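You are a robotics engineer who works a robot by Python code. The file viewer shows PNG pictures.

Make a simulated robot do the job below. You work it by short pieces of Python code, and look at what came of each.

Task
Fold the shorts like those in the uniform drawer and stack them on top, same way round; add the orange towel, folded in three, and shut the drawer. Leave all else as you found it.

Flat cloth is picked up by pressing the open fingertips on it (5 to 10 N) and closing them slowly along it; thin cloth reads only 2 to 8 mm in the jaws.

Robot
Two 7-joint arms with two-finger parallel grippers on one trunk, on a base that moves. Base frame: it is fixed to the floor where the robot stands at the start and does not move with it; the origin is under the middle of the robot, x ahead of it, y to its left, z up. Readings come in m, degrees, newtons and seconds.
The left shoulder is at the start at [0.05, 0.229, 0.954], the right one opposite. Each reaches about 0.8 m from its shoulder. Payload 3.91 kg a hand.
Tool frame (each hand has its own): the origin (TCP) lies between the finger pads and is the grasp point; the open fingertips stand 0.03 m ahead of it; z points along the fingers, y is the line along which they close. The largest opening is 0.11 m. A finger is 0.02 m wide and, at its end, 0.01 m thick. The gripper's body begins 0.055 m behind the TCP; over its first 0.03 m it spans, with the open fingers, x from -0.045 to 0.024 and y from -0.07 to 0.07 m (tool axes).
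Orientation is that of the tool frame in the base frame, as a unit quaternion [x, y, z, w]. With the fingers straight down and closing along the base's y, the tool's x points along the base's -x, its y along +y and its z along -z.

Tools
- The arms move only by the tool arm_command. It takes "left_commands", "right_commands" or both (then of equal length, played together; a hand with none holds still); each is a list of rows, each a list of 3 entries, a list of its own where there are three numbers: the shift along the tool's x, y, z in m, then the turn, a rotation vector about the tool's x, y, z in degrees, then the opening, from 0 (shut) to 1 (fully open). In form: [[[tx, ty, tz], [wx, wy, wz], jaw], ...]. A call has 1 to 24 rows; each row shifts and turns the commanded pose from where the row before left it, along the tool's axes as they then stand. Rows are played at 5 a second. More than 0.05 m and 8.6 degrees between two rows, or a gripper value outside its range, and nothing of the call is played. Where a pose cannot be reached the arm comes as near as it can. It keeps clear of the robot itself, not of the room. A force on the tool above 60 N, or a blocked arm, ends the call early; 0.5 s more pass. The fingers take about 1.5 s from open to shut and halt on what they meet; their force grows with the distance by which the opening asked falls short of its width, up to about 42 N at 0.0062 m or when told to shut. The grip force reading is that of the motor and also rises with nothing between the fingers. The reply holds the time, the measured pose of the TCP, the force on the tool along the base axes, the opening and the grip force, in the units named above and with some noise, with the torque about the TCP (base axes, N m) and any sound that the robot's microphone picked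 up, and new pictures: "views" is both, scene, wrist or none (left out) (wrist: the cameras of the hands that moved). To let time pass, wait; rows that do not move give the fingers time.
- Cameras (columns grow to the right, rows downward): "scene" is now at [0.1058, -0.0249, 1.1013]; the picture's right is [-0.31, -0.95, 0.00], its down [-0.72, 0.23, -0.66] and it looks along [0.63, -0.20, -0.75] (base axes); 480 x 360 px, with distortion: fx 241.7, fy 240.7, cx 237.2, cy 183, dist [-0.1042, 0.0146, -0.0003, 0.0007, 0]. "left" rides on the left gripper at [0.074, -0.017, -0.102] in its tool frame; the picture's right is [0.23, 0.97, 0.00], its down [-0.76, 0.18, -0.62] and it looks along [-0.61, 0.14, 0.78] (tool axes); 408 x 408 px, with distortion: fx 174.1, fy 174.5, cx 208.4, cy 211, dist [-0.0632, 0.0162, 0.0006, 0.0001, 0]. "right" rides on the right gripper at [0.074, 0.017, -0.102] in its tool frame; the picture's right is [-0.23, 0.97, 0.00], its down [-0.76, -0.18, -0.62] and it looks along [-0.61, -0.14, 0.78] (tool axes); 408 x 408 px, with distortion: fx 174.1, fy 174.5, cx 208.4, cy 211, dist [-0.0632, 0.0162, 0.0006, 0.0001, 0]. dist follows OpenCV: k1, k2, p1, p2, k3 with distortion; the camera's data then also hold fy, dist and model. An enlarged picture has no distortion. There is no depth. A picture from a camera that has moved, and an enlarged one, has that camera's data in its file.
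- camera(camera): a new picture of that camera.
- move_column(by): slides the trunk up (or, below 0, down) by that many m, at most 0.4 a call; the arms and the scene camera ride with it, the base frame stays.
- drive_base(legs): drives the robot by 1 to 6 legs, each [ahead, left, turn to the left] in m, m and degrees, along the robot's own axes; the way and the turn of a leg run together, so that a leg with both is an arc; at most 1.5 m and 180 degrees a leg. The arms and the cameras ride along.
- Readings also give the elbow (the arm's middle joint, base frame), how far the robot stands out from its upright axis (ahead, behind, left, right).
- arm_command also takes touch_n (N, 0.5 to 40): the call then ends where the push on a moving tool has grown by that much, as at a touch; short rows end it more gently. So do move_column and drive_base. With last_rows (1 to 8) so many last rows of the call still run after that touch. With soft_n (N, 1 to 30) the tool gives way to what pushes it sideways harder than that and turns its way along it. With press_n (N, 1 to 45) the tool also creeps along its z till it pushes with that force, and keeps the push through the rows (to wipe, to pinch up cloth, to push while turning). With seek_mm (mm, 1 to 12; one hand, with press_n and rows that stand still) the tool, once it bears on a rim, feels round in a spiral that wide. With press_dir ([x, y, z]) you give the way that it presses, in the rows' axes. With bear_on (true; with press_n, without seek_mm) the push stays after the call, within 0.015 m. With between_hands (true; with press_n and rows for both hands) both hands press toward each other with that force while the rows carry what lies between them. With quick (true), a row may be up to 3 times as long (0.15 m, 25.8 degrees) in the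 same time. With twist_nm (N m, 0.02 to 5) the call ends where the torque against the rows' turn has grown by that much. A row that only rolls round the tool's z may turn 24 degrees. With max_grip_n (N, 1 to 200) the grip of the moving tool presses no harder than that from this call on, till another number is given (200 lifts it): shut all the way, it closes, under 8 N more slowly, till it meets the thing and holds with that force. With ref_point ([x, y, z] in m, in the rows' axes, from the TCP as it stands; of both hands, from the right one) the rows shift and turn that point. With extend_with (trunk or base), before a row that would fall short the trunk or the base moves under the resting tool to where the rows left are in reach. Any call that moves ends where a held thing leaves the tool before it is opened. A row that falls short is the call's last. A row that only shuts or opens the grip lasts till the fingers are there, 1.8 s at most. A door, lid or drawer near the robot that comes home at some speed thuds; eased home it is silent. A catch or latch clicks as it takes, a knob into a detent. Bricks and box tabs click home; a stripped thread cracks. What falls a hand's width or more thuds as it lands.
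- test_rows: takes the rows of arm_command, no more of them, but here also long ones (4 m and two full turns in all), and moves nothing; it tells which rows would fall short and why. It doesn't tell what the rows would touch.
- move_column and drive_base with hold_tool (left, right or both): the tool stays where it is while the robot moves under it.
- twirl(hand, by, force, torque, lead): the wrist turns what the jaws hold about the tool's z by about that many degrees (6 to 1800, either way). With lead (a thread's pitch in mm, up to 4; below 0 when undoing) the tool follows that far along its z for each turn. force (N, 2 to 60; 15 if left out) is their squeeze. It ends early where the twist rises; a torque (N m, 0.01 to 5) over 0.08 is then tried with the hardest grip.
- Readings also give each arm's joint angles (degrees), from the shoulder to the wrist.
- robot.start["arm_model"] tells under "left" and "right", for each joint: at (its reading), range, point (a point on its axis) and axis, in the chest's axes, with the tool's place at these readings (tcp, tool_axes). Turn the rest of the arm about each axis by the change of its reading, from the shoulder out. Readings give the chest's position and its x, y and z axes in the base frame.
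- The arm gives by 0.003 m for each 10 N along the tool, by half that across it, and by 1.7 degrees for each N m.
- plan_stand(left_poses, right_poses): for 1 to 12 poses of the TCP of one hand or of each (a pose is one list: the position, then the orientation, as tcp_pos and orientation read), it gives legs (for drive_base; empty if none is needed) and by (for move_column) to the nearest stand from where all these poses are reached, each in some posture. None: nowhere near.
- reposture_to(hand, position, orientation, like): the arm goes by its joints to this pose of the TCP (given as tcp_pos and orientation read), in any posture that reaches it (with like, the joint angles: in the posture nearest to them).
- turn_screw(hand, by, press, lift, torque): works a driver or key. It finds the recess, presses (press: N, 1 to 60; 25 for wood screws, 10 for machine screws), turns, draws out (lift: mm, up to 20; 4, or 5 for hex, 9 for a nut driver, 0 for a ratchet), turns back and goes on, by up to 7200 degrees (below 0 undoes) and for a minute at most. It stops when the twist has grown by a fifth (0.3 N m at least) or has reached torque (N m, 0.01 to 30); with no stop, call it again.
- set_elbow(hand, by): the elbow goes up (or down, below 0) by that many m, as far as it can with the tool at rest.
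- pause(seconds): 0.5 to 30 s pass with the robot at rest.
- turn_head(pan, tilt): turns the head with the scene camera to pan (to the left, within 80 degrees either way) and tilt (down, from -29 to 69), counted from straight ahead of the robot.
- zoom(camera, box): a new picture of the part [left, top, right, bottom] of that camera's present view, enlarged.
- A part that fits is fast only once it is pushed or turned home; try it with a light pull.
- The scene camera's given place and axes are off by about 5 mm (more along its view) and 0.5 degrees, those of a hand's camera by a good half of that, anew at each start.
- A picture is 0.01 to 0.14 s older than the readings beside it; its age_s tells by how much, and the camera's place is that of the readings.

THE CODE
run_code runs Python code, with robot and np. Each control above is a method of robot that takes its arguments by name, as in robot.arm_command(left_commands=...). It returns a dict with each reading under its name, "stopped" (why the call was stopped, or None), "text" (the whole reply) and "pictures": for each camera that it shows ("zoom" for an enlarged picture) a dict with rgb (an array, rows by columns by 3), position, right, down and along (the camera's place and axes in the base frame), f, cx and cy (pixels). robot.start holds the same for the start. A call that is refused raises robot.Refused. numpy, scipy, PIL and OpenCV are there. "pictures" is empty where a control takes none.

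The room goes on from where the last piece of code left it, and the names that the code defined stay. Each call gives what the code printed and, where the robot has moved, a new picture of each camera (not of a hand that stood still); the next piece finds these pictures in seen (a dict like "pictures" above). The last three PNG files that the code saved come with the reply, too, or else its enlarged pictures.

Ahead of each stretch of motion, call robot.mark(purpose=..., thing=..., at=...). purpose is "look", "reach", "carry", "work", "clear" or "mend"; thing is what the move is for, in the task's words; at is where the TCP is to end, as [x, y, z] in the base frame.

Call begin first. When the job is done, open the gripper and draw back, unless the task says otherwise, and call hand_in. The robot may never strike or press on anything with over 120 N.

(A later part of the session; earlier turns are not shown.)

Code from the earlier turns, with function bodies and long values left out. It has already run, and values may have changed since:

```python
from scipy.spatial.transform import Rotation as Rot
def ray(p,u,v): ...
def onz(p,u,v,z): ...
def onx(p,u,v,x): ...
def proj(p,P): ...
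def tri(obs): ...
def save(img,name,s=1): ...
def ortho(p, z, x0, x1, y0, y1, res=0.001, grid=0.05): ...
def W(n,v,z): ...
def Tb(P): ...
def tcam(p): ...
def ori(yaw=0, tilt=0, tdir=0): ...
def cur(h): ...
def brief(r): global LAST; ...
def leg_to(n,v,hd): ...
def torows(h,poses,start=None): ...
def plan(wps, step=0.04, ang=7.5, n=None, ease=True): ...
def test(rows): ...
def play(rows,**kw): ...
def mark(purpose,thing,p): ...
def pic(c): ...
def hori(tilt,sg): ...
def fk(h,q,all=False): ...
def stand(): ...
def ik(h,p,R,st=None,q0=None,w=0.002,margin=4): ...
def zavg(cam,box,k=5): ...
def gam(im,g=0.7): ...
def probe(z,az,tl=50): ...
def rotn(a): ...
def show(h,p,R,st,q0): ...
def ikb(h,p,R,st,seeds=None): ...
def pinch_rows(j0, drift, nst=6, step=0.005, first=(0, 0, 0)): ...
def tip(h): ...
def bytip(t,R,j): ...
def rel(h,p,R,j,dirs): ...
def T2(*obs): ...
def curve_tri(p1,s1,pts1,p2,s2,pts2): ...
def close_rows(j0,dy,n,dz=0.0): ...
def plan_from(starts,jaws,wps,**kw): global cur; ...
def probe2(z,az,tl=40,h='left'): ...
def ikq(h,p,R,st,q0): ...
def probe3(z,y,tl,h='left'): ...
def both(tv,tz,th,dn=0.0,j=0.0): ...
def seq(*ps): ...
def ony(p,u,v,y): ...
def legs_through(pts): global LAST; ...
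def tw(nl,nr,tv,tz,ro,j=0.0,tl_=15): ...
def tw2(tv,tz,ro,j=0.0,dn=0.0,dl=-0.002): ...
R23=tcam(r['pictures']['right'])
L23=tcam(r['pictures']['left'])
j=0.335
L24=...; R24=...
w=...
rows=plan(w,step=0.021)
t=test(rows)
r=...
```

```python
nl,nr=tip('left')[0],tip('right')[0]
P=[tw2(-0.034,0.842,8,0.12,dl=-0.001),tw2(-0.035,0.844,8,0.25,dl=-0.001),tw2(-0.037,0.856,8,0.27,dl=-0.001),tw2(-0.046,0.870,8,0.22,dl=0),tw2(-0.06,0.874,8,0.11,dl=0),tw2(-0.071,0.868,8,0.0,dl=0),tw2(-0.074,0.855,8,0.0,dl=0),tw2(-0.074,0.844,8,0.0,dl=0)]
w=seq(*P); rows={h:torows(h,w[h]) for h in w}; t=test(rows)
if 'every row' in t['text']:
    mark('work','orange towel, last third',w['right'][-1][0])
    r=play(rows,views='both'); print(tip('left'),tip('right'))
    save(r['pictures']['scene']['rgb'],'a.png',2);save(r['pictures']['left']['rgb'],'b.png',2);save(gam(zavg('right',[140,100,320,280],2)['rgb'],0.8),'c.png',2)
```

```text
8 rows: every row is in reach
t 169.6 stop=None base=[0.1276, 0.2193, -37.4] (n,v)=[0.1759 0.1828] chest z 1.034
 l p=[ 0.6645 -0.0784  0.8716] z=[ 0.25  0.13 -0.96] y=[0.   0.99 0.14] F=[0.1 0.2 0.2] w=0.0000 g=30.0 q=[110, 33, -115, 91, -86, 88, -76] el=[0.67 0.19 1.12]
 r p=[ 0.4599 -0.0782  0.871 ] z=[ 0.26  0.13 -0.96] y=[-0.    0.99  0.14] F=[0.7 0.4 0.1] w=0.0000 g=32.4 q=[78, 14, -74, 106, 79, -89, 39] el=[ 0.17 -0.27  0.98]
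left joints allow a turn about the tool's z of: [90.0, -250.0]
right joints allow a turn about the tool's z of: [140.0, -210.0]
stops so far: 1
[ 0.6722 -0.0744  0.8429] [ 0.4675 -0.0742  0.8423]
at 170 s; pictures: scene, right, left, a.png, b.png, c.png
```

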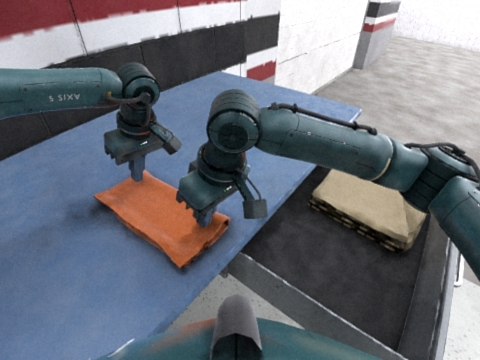

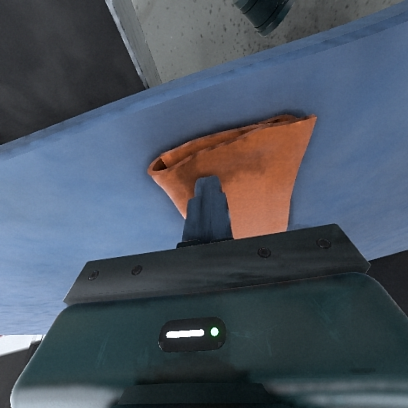

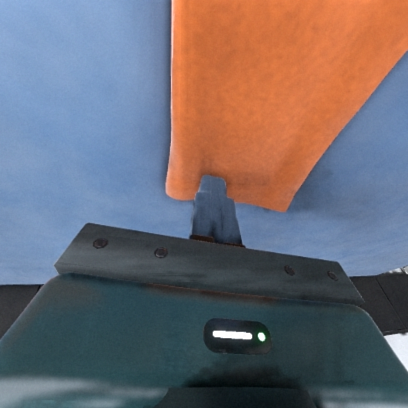

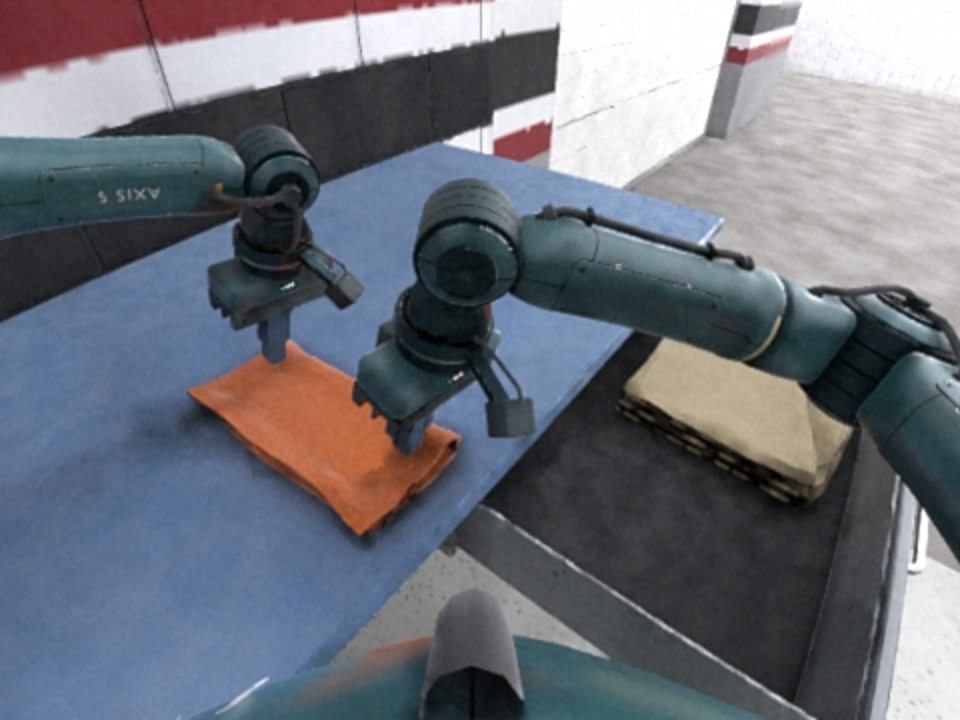

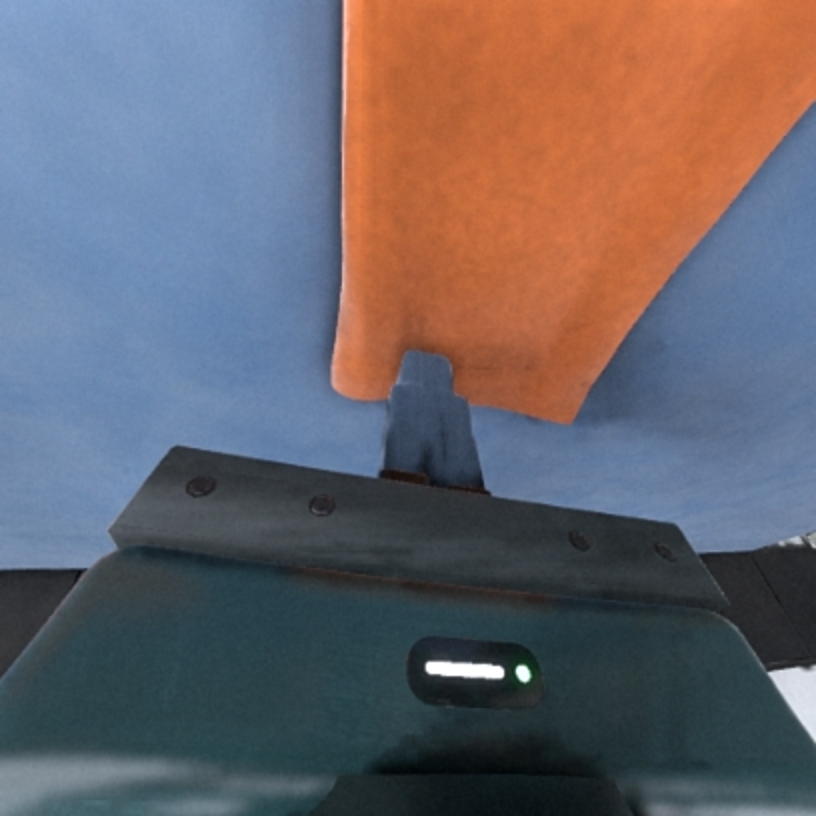

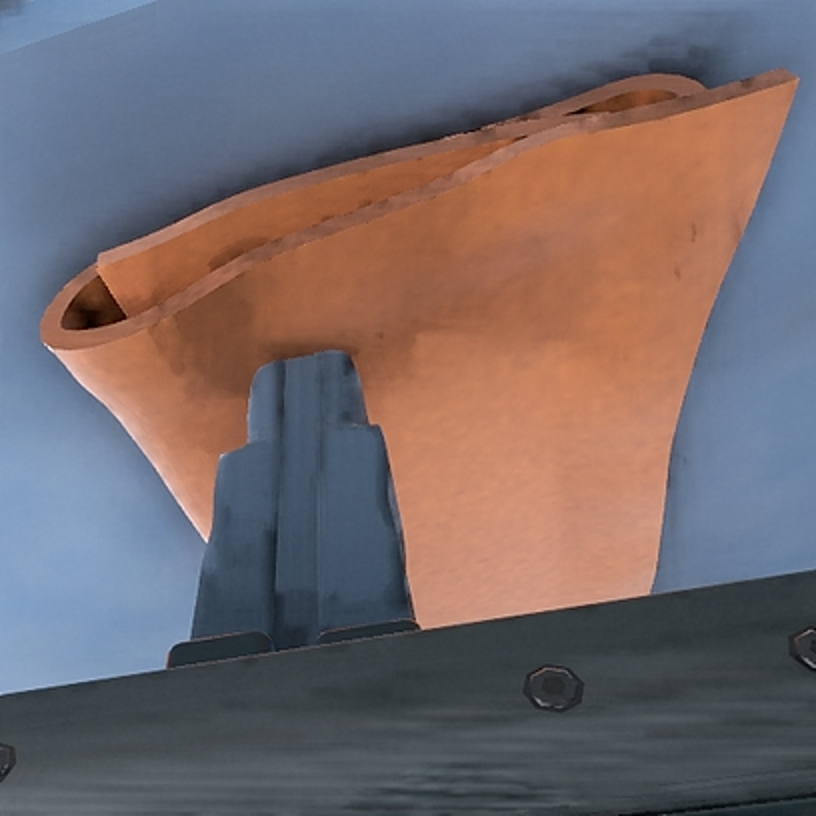

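```python
L26=tcam(r['pictures']['left']); R26=tcam(r['pictures']['right'])
print('near end',onz(R26,148,170,0.832),onz(R26,316,117,0.84),'far end',onz(L26,167,192,0.835),onz(L26,287,211,0.84),'mid',onz(L26,172,20,0.832),onz(L26,400,55,0.836))
nl,nr=0.658,0.478; j=0.52
w=seq(tw2(-0.062,0.852,4,0.3,dl=0),tw2(-0.049,0.848,0,j,dl=0),tw2(-0.049,0.841,0,j,dl=0))
rows=plan(w,n=4); t=test(rows)
if 'every row' in t['text']:
    mark('reach','orange towel',w['right'][-1][0])
    r=play(rows)
    pr_=pinch_rows(j,0,nst=6,step=0.006)
    for k,x in enumerate(pr_[6:-3]): x[0]=[0,0.0002*(-1)**k,0]
    r=play({'left':pr_,'right':pr_},press_n=8,views='both'); print(tip('left'),tip('right'))
    save(r['pictures']['scene']['rgb'],'a.png',2);save(r['pictures']['left']['rgb'],'b.png',2);save(gam(zavg('right',[120,100,300,280],2)['rgb'],0.8),'c.png',2)
```

```text
near end [ 0.443  -0.1184  0.832 ] [0.4363 0.0157 0.84  ] far end [ 0.6955 -0.1083  0.835 ] [0.7045 0.0296 0.84  ] mid [ 0.5785 -0.1111  0.832 ] [0.5638 0.011  0.836 ]
4 rows: every row is in reach
t 170.9 stop=None base=[0.1276, 0.2193, -37.4] (n,v)=[0.1759 0.1828] chest z 1.033
 l p=[ 0.6503 -0.0485  0.8707] z=[ 0.26 -0.   -0.97] y=[ 0.  1. -0.] F=[-0.   0.4  0. ] w=0.0566 g=0.2 q=[113, 42, -116, 106, -90, 81, -68] el=[0.68 0.24 1.12]
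 r p=[ 0.4703 -0.0492  0.8703] z=[ 0.26 -0.   -0.97] y=[ 0.  1. -0.] F=[0.4 0.3 0.3] w=0.0570 g=0.1 q=[81, 7, -78, 106, 74, -92, 46] el=[ 0.21 -0.25  0.99]
left joints allow a turn about the tool's z of: [100.0, -240.0]
right joints allow a turn about the tool's z of: [130.0, -220.0]
stops so far: 1
t 175.2 stop=stopped in row 12 (left hand): the held thing left the tool; the commanded pose is now the measured one base=[0.1276, 0.2194, -37.4] (n,v)=[0.1759 0.1829] chest z 1.033
 l p=[ 0.6547 -0.0497  0.8587] z=[ 0.26 -0.01 -0.97] y=[-0.    1.   -0.01] F=[-1.3  0.8  3.6] w=0.0202 g=3.8 q=[112, 42, -116, 105, -92, 80, -68] el=[0.68 0.23 1.11]
 r p=[ 0.4749 -0.0482  0.8603] z=[ 0.27  0.   -0.96] y=[0. 1. 0.] F=[0.6 0.6 4. ] w=0.0208 g=3.3 q=[80, 7, -79, 106, 72, -91, 46] el=[ 0.21 -0.25  0.98]
left joints allow a turn about the tool's z of: [100.0, -240.0]
right joints allow a turn about the tool's z of: [140.0, -220.0]
stops so far: 1
stopped in row 12 (left hand): the held thing left the tool; the commanded pose is now the measured one
[ 0.6625 -0.0499  0.8297] [ 0.483  -0.0482  0.8314]
at 175 s; pictures: scene, right, left, a.png, b.png, c.png
```

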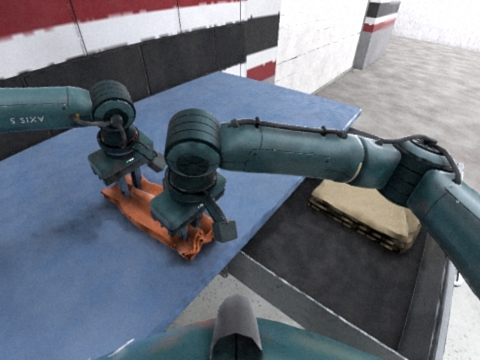

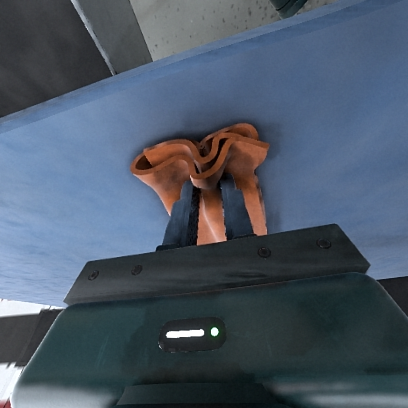

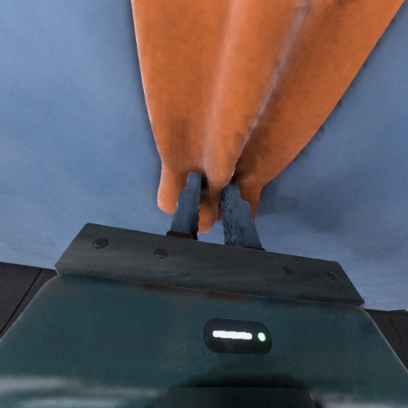

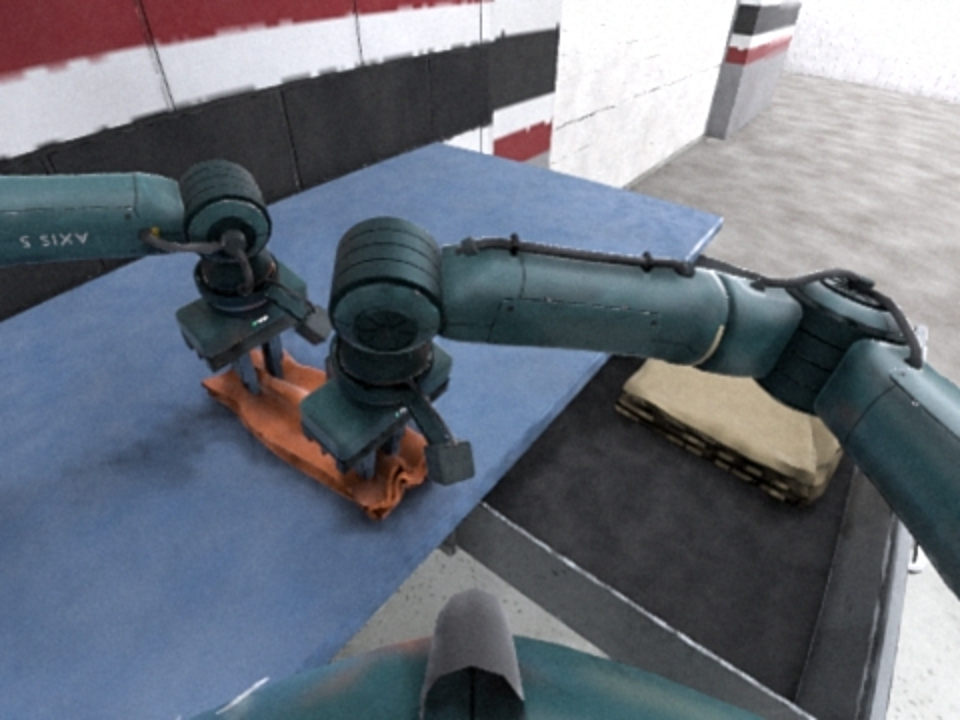

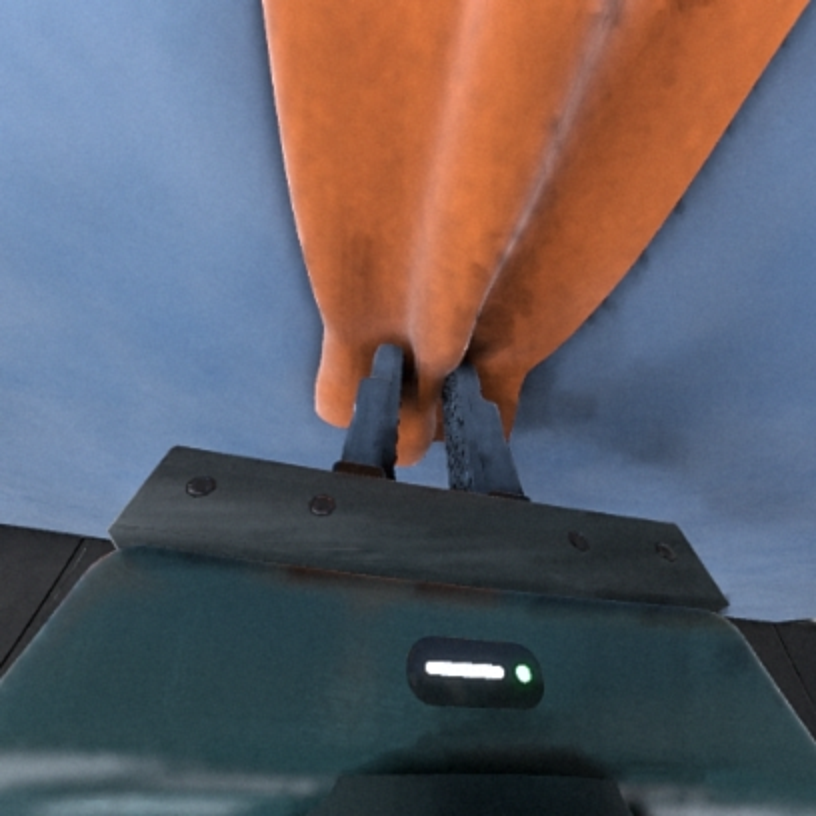

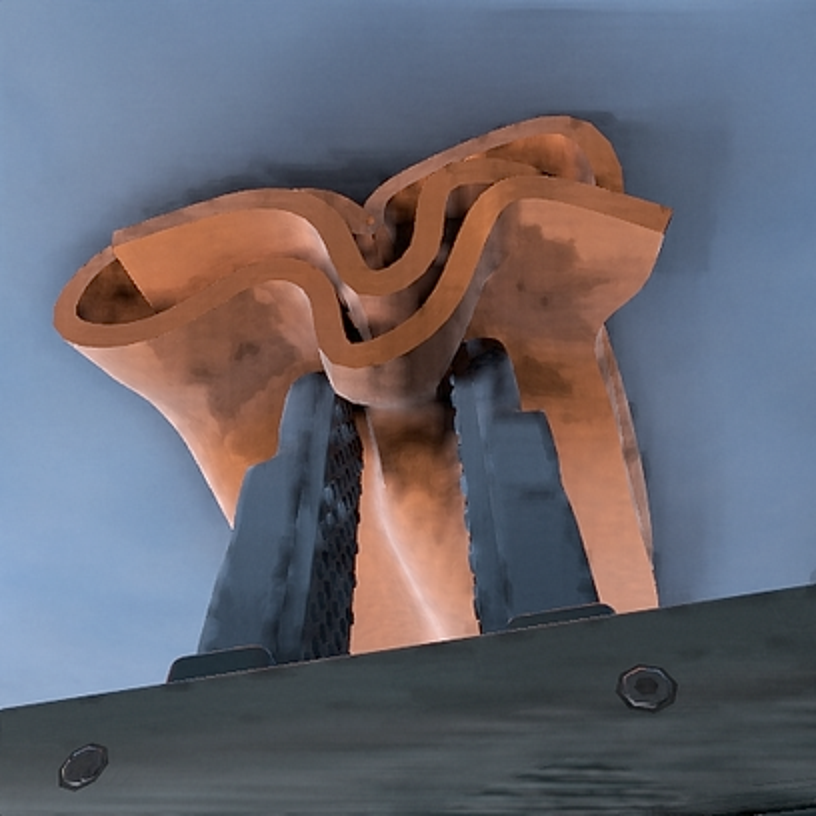

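```python
rows=[[[0,0,0],[0,0,0],0.184]]*3+[[[0,0,0],[0,0,0],0.0]]*3
r=play({'left':rows,'right':rows},press_n=8,views='both'); print(tip('left'),tip('right'))
save(r['pictures']['scene']['rgb'],'a.png',2);save(r['pictures']['left']['rgb'],'b.png',2);save(gam(zavg('right',[120,100,300,280],2)['rgb'],0.8),'c.png',2)
```

```text
t 177.6 stop=None base=[0.1276, 0.2193, -37.4] (n,v)=[0.1759 0.1828] chest z 1.033
 l p=[ 0.655  -0.05    0.8585] z=[ 0.26 -0.01 -0.97] y=[-0.    1.   -0.01] F=[-2.  -0.2  7.4] w=0.0106 g=41.9 q=[112, 42, -116, 105, -92, 80, -68] el=[0.68 0.23 1.11]
 r p=[ 0.4761 -0.0479  0.8597] z=[ 0.27 -0.   -0.96] y=[ 0.  1. -0.] F=[1.9 0.6 8.4] w=0.0106 g=40.7 q=[80, 6, -79, 106, 72, -91, 45] el=[ 0.21 -0.25  0.98]
left joints allow a turn about the tool's z of: [100.0, -240.0]
right joints allow a turn about the tool's z of: [140.0, -220.0]
stops so far: 1
[ 0.6628 -0.0502  0.8295] [ 0.4842 -0.048   0.8308]
at 178 s; pictures: scene, right, left, a.png, b.png, c.png
```

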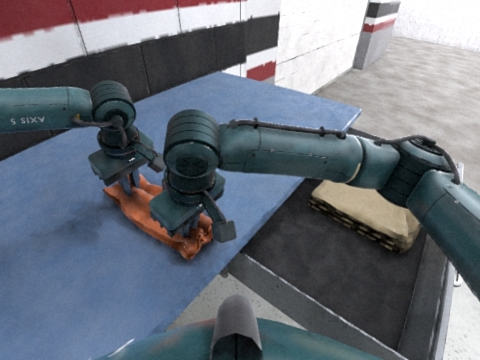

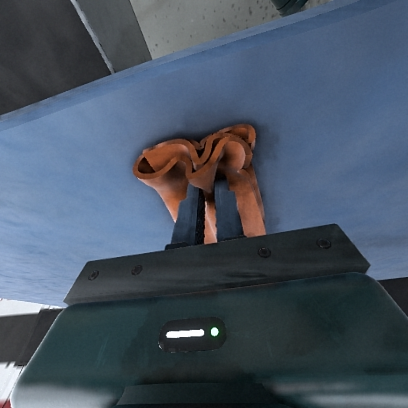

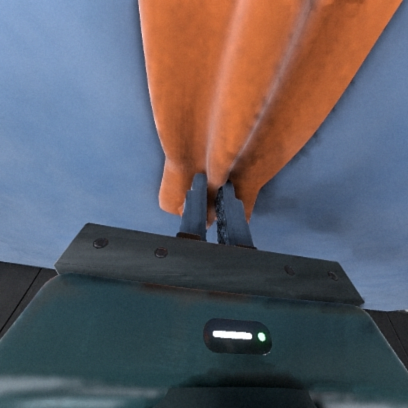

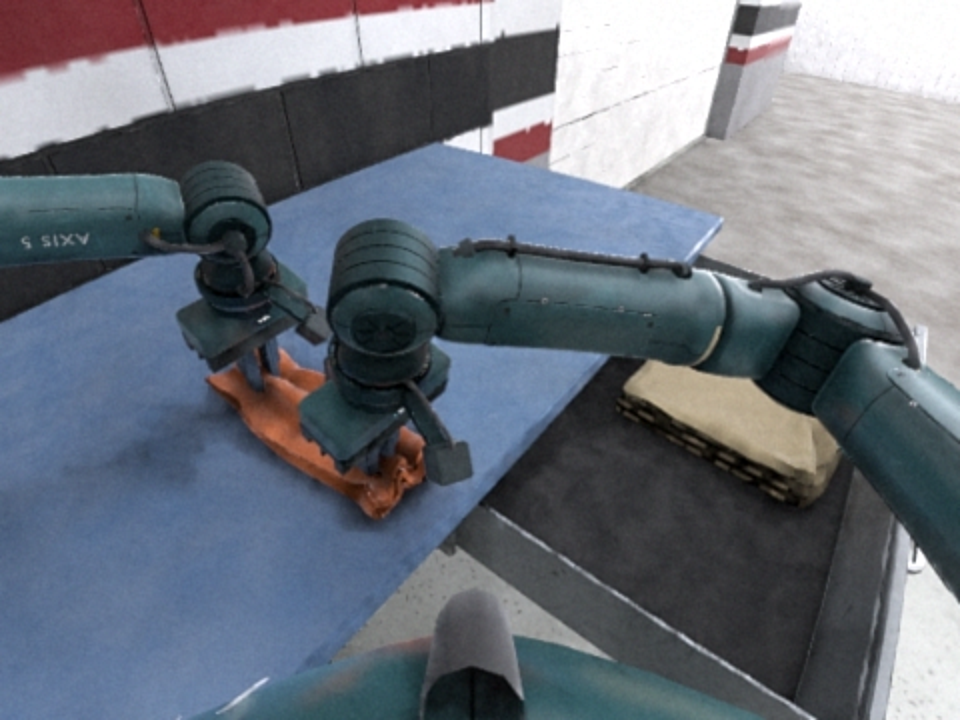

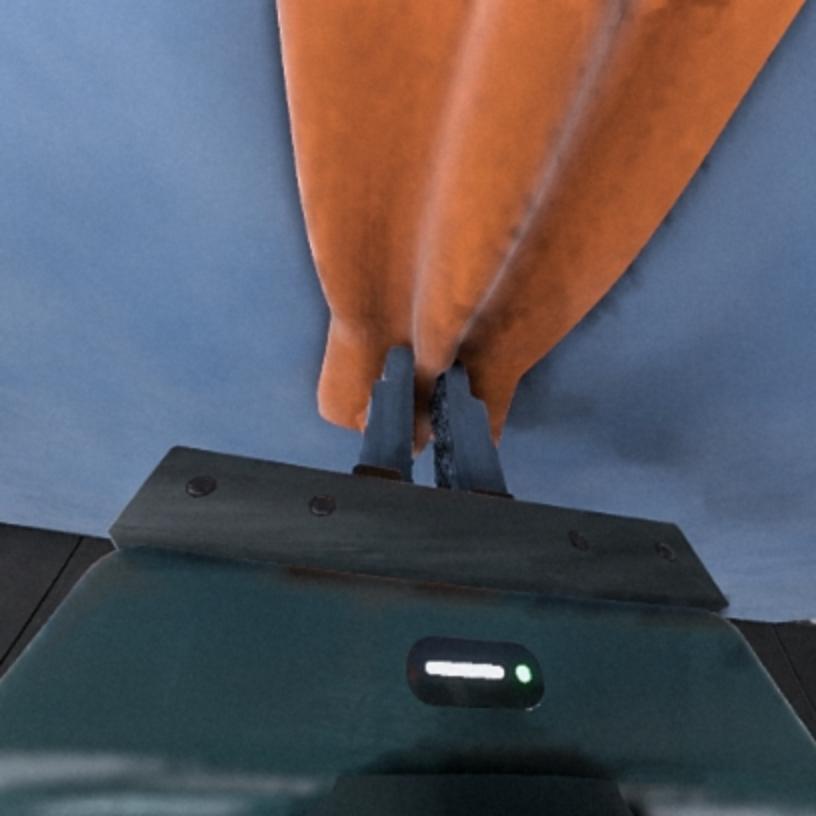

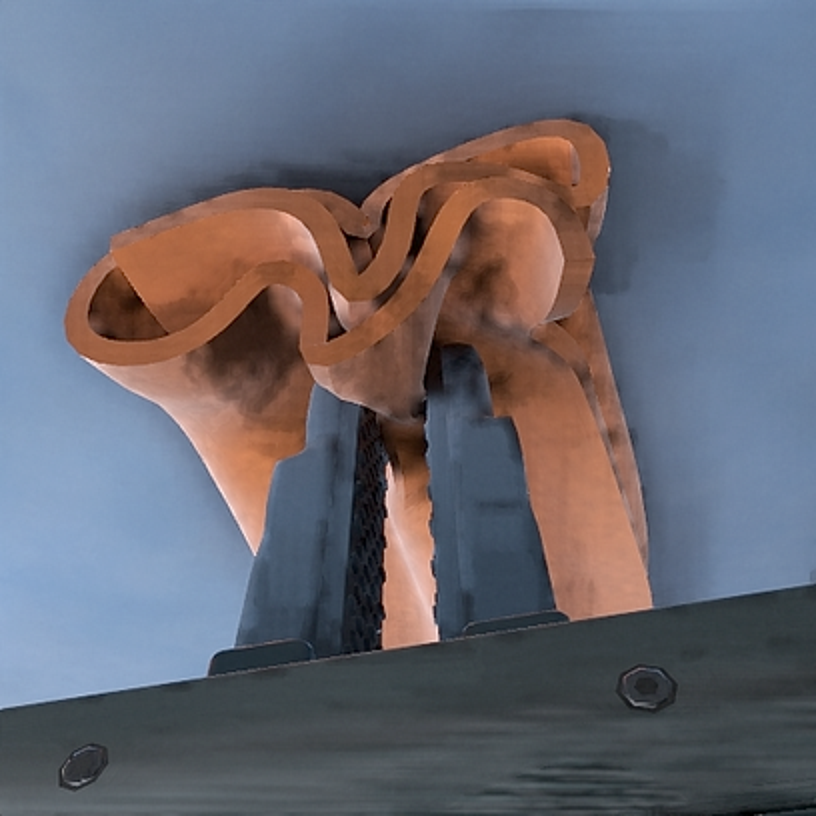

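```python
tl0,tr0=tip('left'),tip('right'); SEP=np.linalg.norm((tl0-tr0)[:2])-0.0005; C0=(tl0+tr0)/2; print(SEP,C0)
def tcar(c,yaw,ro=0,j=0.0,sep=None):
    Rz=Rot.from_euler('z',yaw,degrees=True); R=Rz*rotn(ro)*ori(0,15,0); d=Rz.apply([(sep or SEP)/2,0,0]); c=np.array(c,float)
    return {'left':bytip(c+d,R,j),'right':bytip(c-d,R,j)}
w=seq(tcar(C0+[0,0,0.03],0),tcar(C0+[-0.01,-0.035,0.085],12),tcar(C0+[-0.02,-0.08,0.10],28))
rows=plan(w,step=0.022,ang=6); t=test(rows)
if 'every row' in t['text']:
    mark('carry','orange towel to the stack in the uniform drawer',(0.16,-0.525,0.77))
    r=play(rows,views='both'); print(tip('left'),tip('right'))
    save(r['pictures']['scene']['rgb'],'a.png',2);save(r['pictures']['left']['rgb'],'b.png',2);save(gam(zavg('right',[120,100,300,280],2)['rgb'],0.8),'c.png',2)
```

```text
0.17817085621166054 [ 0.5735 -0.0491  0.8302]
10 rows: every row is in reach
t 180.1 stop=None base=[0.1276, 0.2194, -37.4] (n,v)=[0.1759 0.1829] chest z 1.033
 l p=[ 0.6251 -0.0908  0.9549] z=[ 0.22  0.12 -0.97] y=[-0.47  0.88  0.  ] F=[-2.7 -1.2  0.2] w=0.0093 g=36.4 q=[118, 29, -111, 90, -76, 95, -46] el=[0.65 0.18 1.16]
 r p=[ 0.4684 -0.1757  0.9537] z=[ 0.22  0.13 -0.97] y=[-0.47  0.88  0.01] F=[ 3.1  1.7 -0.5] w=0.0102 g=37.9 q=[86, 17, -66, 91, 89, -98, -6] el=[ 0.16 -0.28  1.02]
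left joints allow a turn about the tool's z of: [120.0, -230.0]
right joints allow a turn about the tool's z of: [180.0, -160.0]
stops so far: 1
[ 0.6318 -0.0872  0.9259] [ 0.4751 -0.172   0.9247]
at 181 s; pictures: scene, right, left, a.png, b.png, c.png
```

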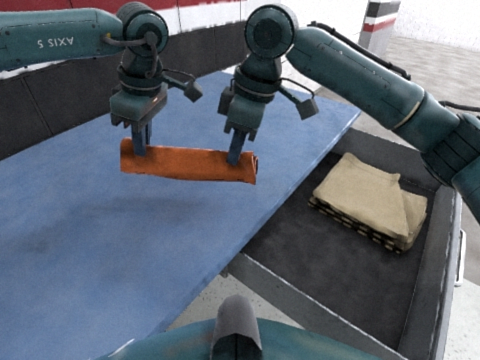

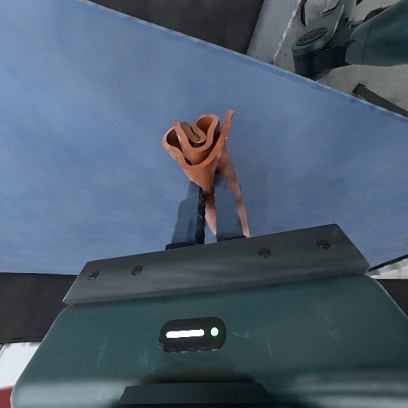

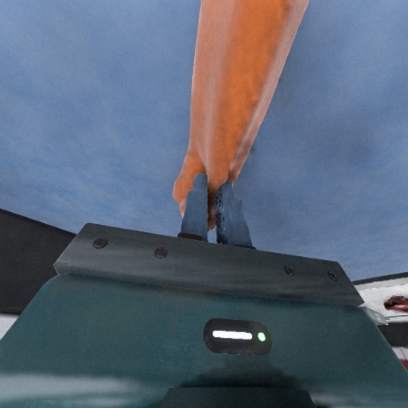

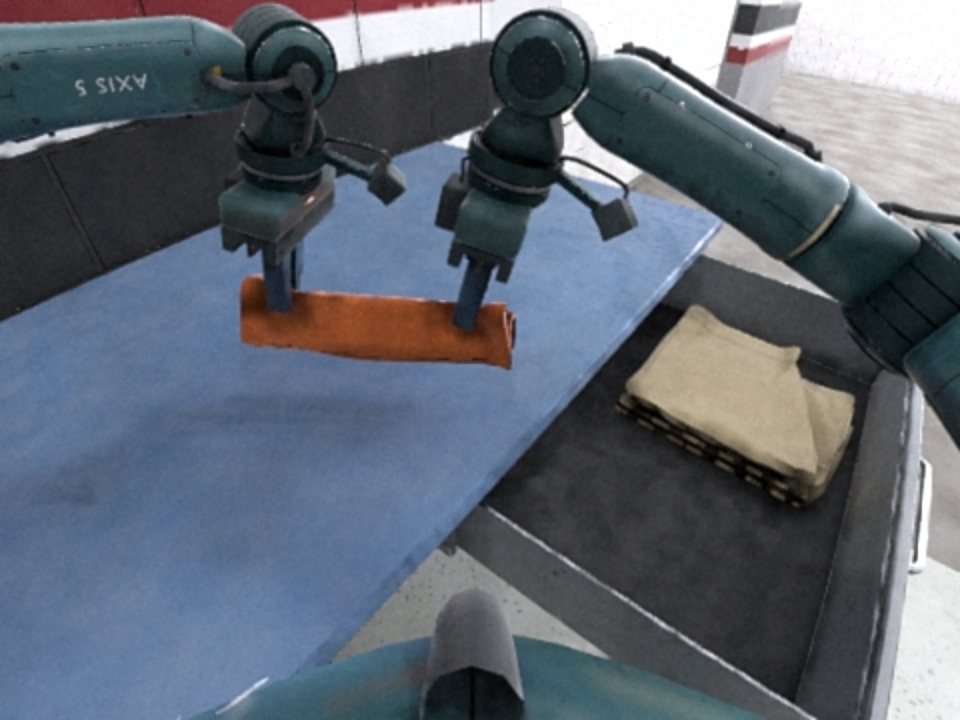

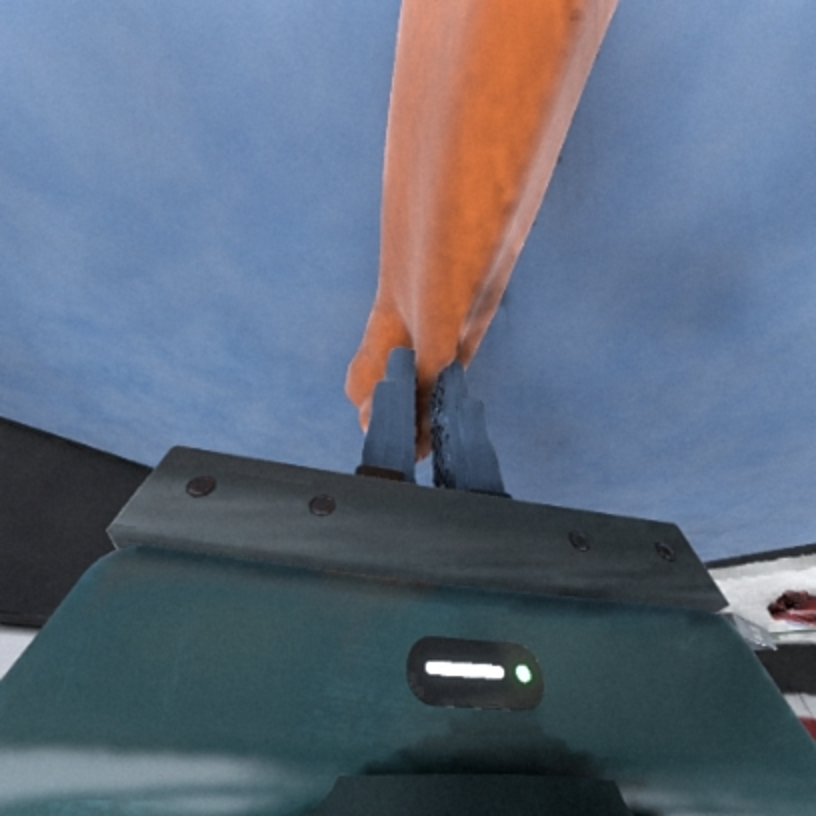

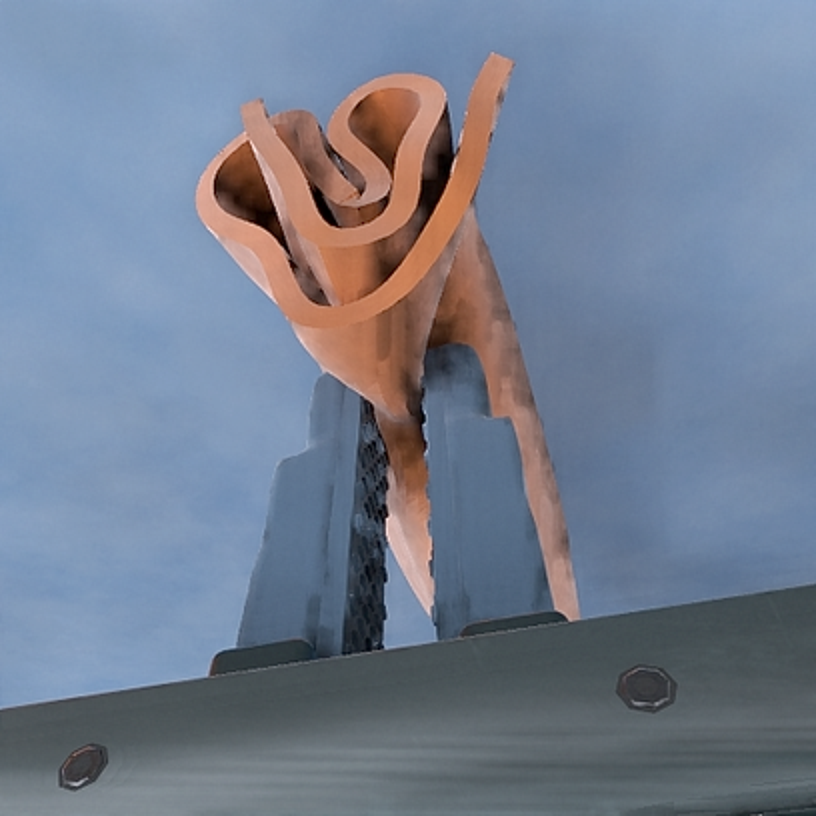

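```python
legs=legs_through([(0.18,0.158,-80),(0.198,0.088,-90)]); print(legs)
r=brief(robot.drive_base(legs=legs)); print(tip('left'),tip('right'),stand())
S27=tcam(r['pictures']['scene'])
save(r['pictures']['scene']['rgb'],'a.png',2)
for tv,ro in ((-0.53,0),(-0.53,-10),(-0.52,-10)):
    w=seq(tcar([0.27,-0.45,0.90],-5,ro/2),tcar([0.25,tv,0.80],0,ro),tcar([0.25,tv,0.735],0,ro))
    print(tv,ro);test(plan(w,step=0.03))
```

```text
[[0.024645208476764505, -0.006688986734692651, -28.899999999999995], [0.07139301255221572, 0.011845631790270901, -10.0]]
t 183.4 stop=None base=[0.174, 0.1263, -76.1] (n,v)=[0.199  0.0815] chest z 1.033
 l p=[ 0.3791 -0.4073  0.9544] z=[ 0.25 -0.04 -0.97] y=[0.18 0.98 0.  ] F=[-2.5  0.2  0. ] w=0.0090 g=34.7 q=[118, 29, -111, 90, -76, 95, -46] el=[ 0.56 -0.21  1.16]
 r p=[ 0.2035 -0.3758  0.9535] z=[ 0.25 -0.04 -0.97] y=[0.18 0.98 0.  ] F=[ 3.1 -0.7 -0.2] w=0.0099 g=37.4 q=[86, 17, -66, 90, 89, -98, -7] el=[-0.1  -0.27  1.02]
stops so far: 1
[ 0.3866 -0.4086  0.9254] [ 0.2111 -0.377   0.9245] (np.float64(0.19647577296304816), np.float64(0.08776400536992802), np.float64(1.0329), np.float64(-89.8))
-0.53 0
11 rows: every row is in reach
-0.53 -10
11 rows: every row is in reach
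-0.52 -10
10 rows: every row is in reach
at 184 s; pictures: scene, right, left, a.png
```

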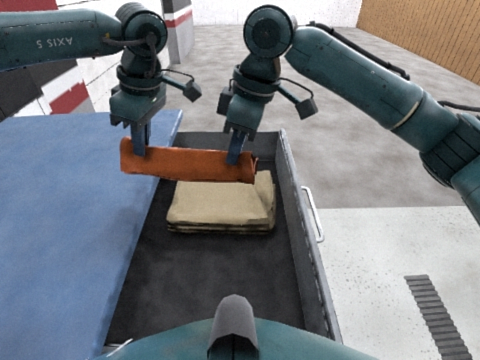

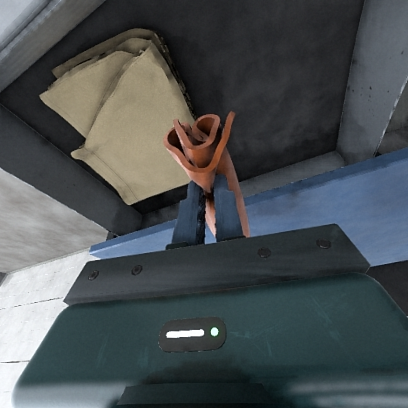

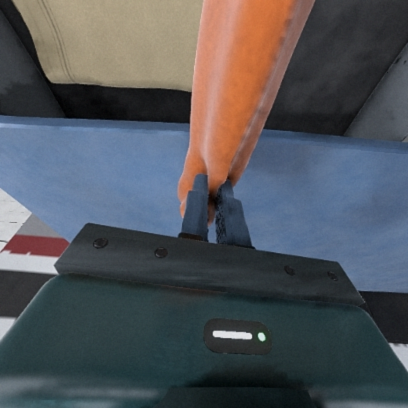

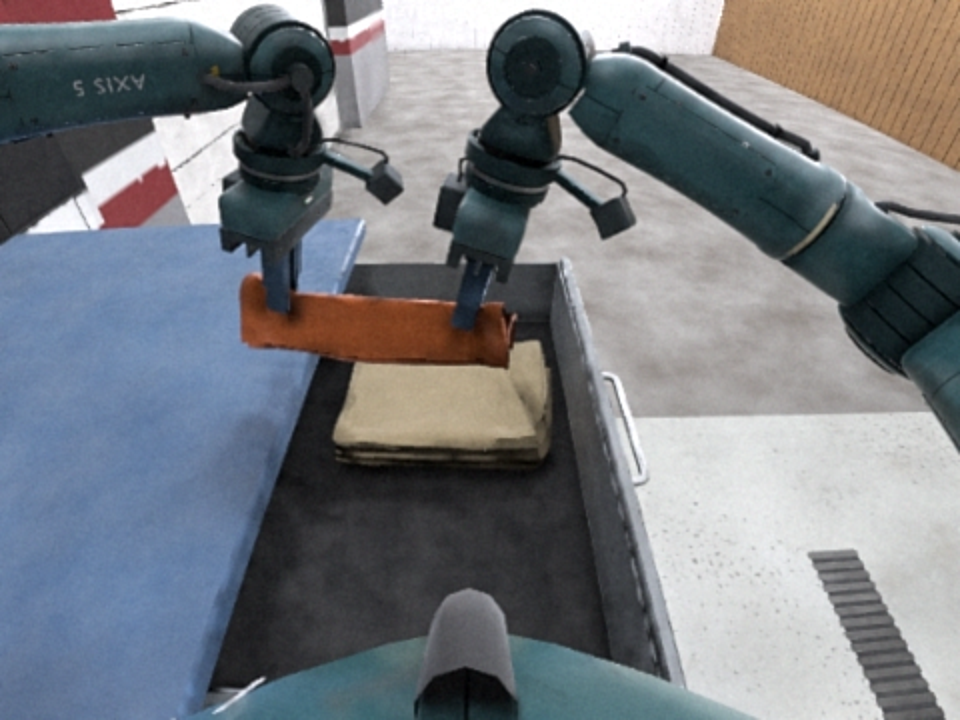

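```python
ps=pic('scene'); pl=pic('left'); pr=pic('right')
save(ps['rgb'],'s.png',2); save(pl['rgb'],'l.png',2); save(pr['rgb'],'r.png',2)
print(tip('left'),tip('right'))
```

```text
[ 0.3866 -0.4086  0.9254] [ 0.2111 -0.377   0.9245]
at 184 s; pictures: s.png, l.png, r.png
```

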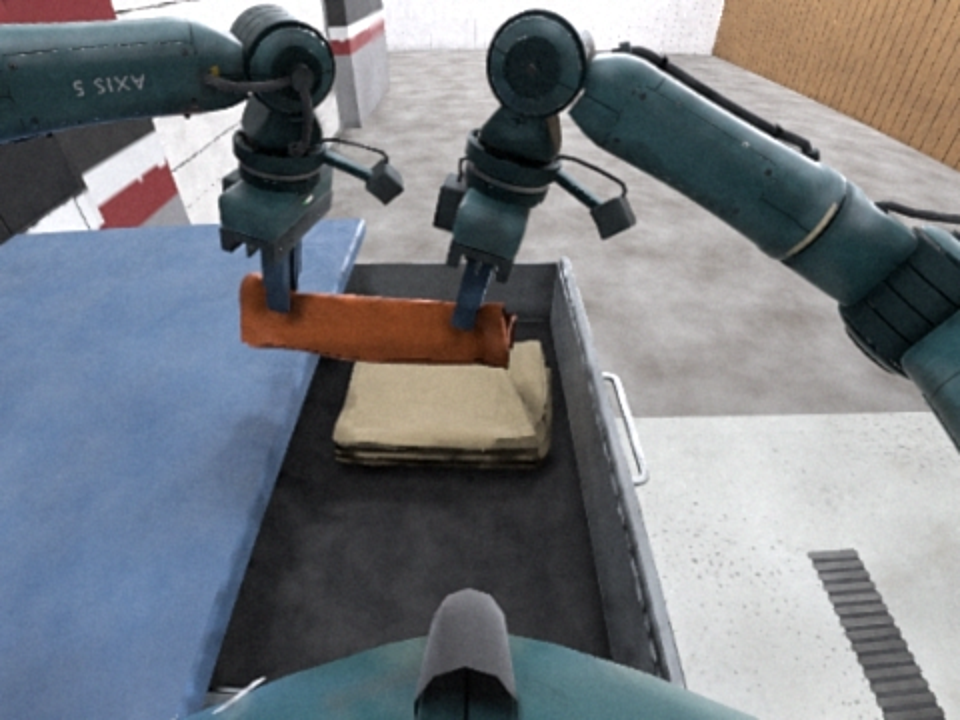

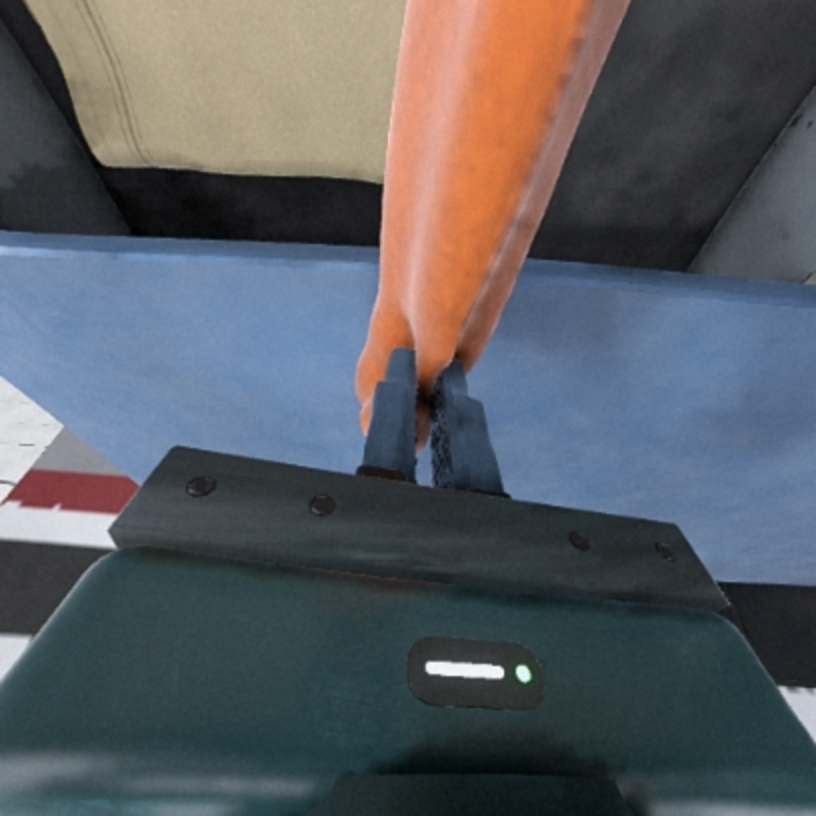

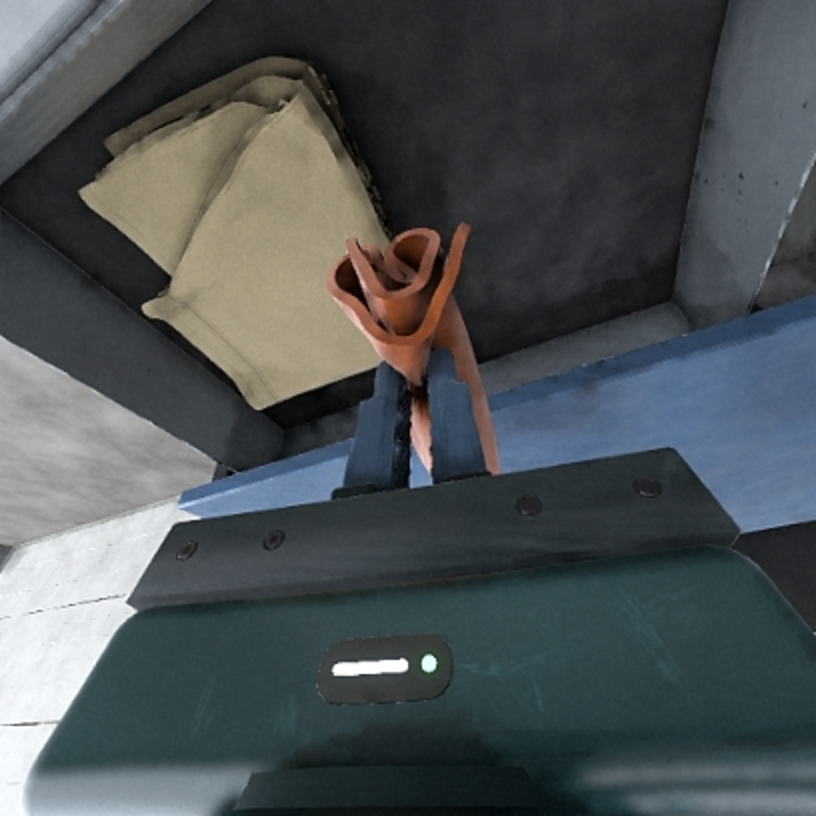

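```python
def tc2(c,yaw=0,ro=0,j=0.0,sep=None,tl=9,tr=7):
    Rz=Rot.from_euler('z',yaw,degrees=True); d=Rz.apply([(sep or SEP)/2,0,0]); c=np.array(c,float)
    return {'left':bytip(c+d,Rz*rotn(ro)*ori(0,tl,0),j),'right':bytip(c-d,Rz*rotn(ro)*ori(0,tr,0),j)}
for ro in (-30,-40):
    rows=plan(seq(tc2([0.25,-0.43,0.90],-4,ro*0.4,tl=13,tr=12),tc2([0.243,-0.475,0.80],0,ro),tc2([0.245,-0.54,0.745],0,ro)))
    test(rows)
z=zavg('right',[150,90,260,200],4); save(gam(z['rgb']) if False else z['rgb'],'z.png',1.5)
print(z['rgb'].shape)
```

```text
8 rows: every row is in reach
9 rows: every row is in reach
(408, 408, 3)
at 184 s; pictures: scene, z.png
```

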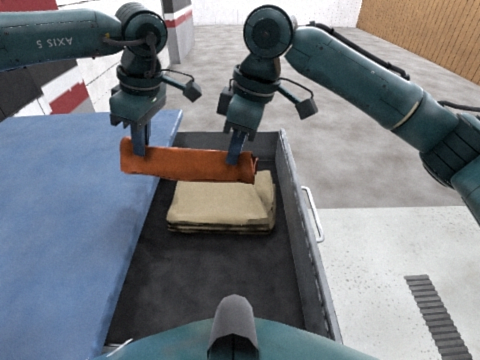

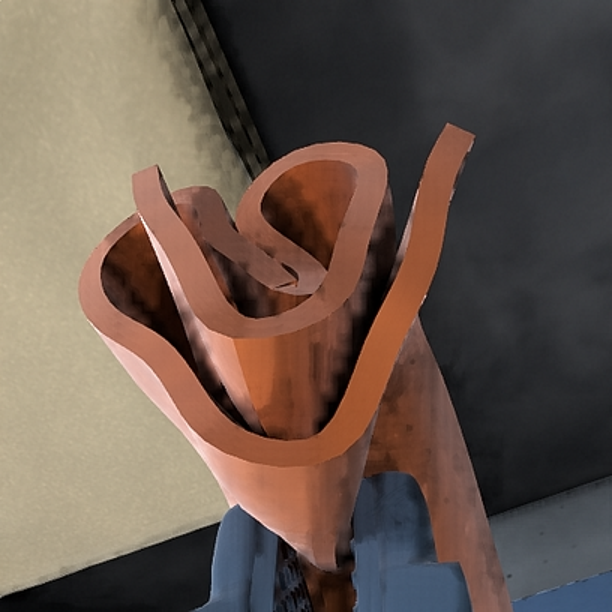

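```python
mark('carry','orange towel',[0.245,-0.545,0.76])
rows=plan(seq(tc2([0.25,-0.43,0.90],-4,-14,tl=13,tr=12),tc2([0.243,-0.475,0.795],0,-36)),step=0.025,ang=6)
r=play(rows,views='both')
print(tip('left'),tip('right'))
ps=pic('scene'); pl=pic('left'); pr=pic('right')
zs=zavg('scene',[150,140,310,260],3)
save(zs['rgb'],'s.png',2); save(pl['rgb'],'l.png',2); save(pr['rgb'],'r.png',2)
```

```text
t 185.8 stop=None base=[0.1741, 0.126, -76.1] (n,v)=[0.199  0.0812] chest z 1.032
 l p=[ 0.3253 -0.4575  0.8192] z=[ 0.15 -0.58 -0.8 ] y=[ 0.    0.81 -0.58] F=[-3.4  0.  -0.4] w=0.0083 g=32.7 q=[106, 25, -122, 102, -120, 66, 1] el=[ 0.54 -0.24  1.1 ]
 r p=[ 0.1509 -0.4576  0.8191] z=[ 0.13 -0.58 -0.8 ] y=[-0.    0.81 -0.58] F=[4.2 0.1 0.5] w=0.0093 g=34.5 q=[74, 27, -82, 101, 44, -76, -17] el=[-0.15 -0.24  0.96]
left joints allow a turn about the tool's z of: [180.0, -210.0]
right joints allow a turn about the tool's z of: [250.0, -190.0]
stops so far: 1
[ 0.3299 -0.4747  0.7951] [ 0.1548 -0.4749  0.795 ]
at 186 s; pictures: scene, right, left, s.png, l.png, r.png
```

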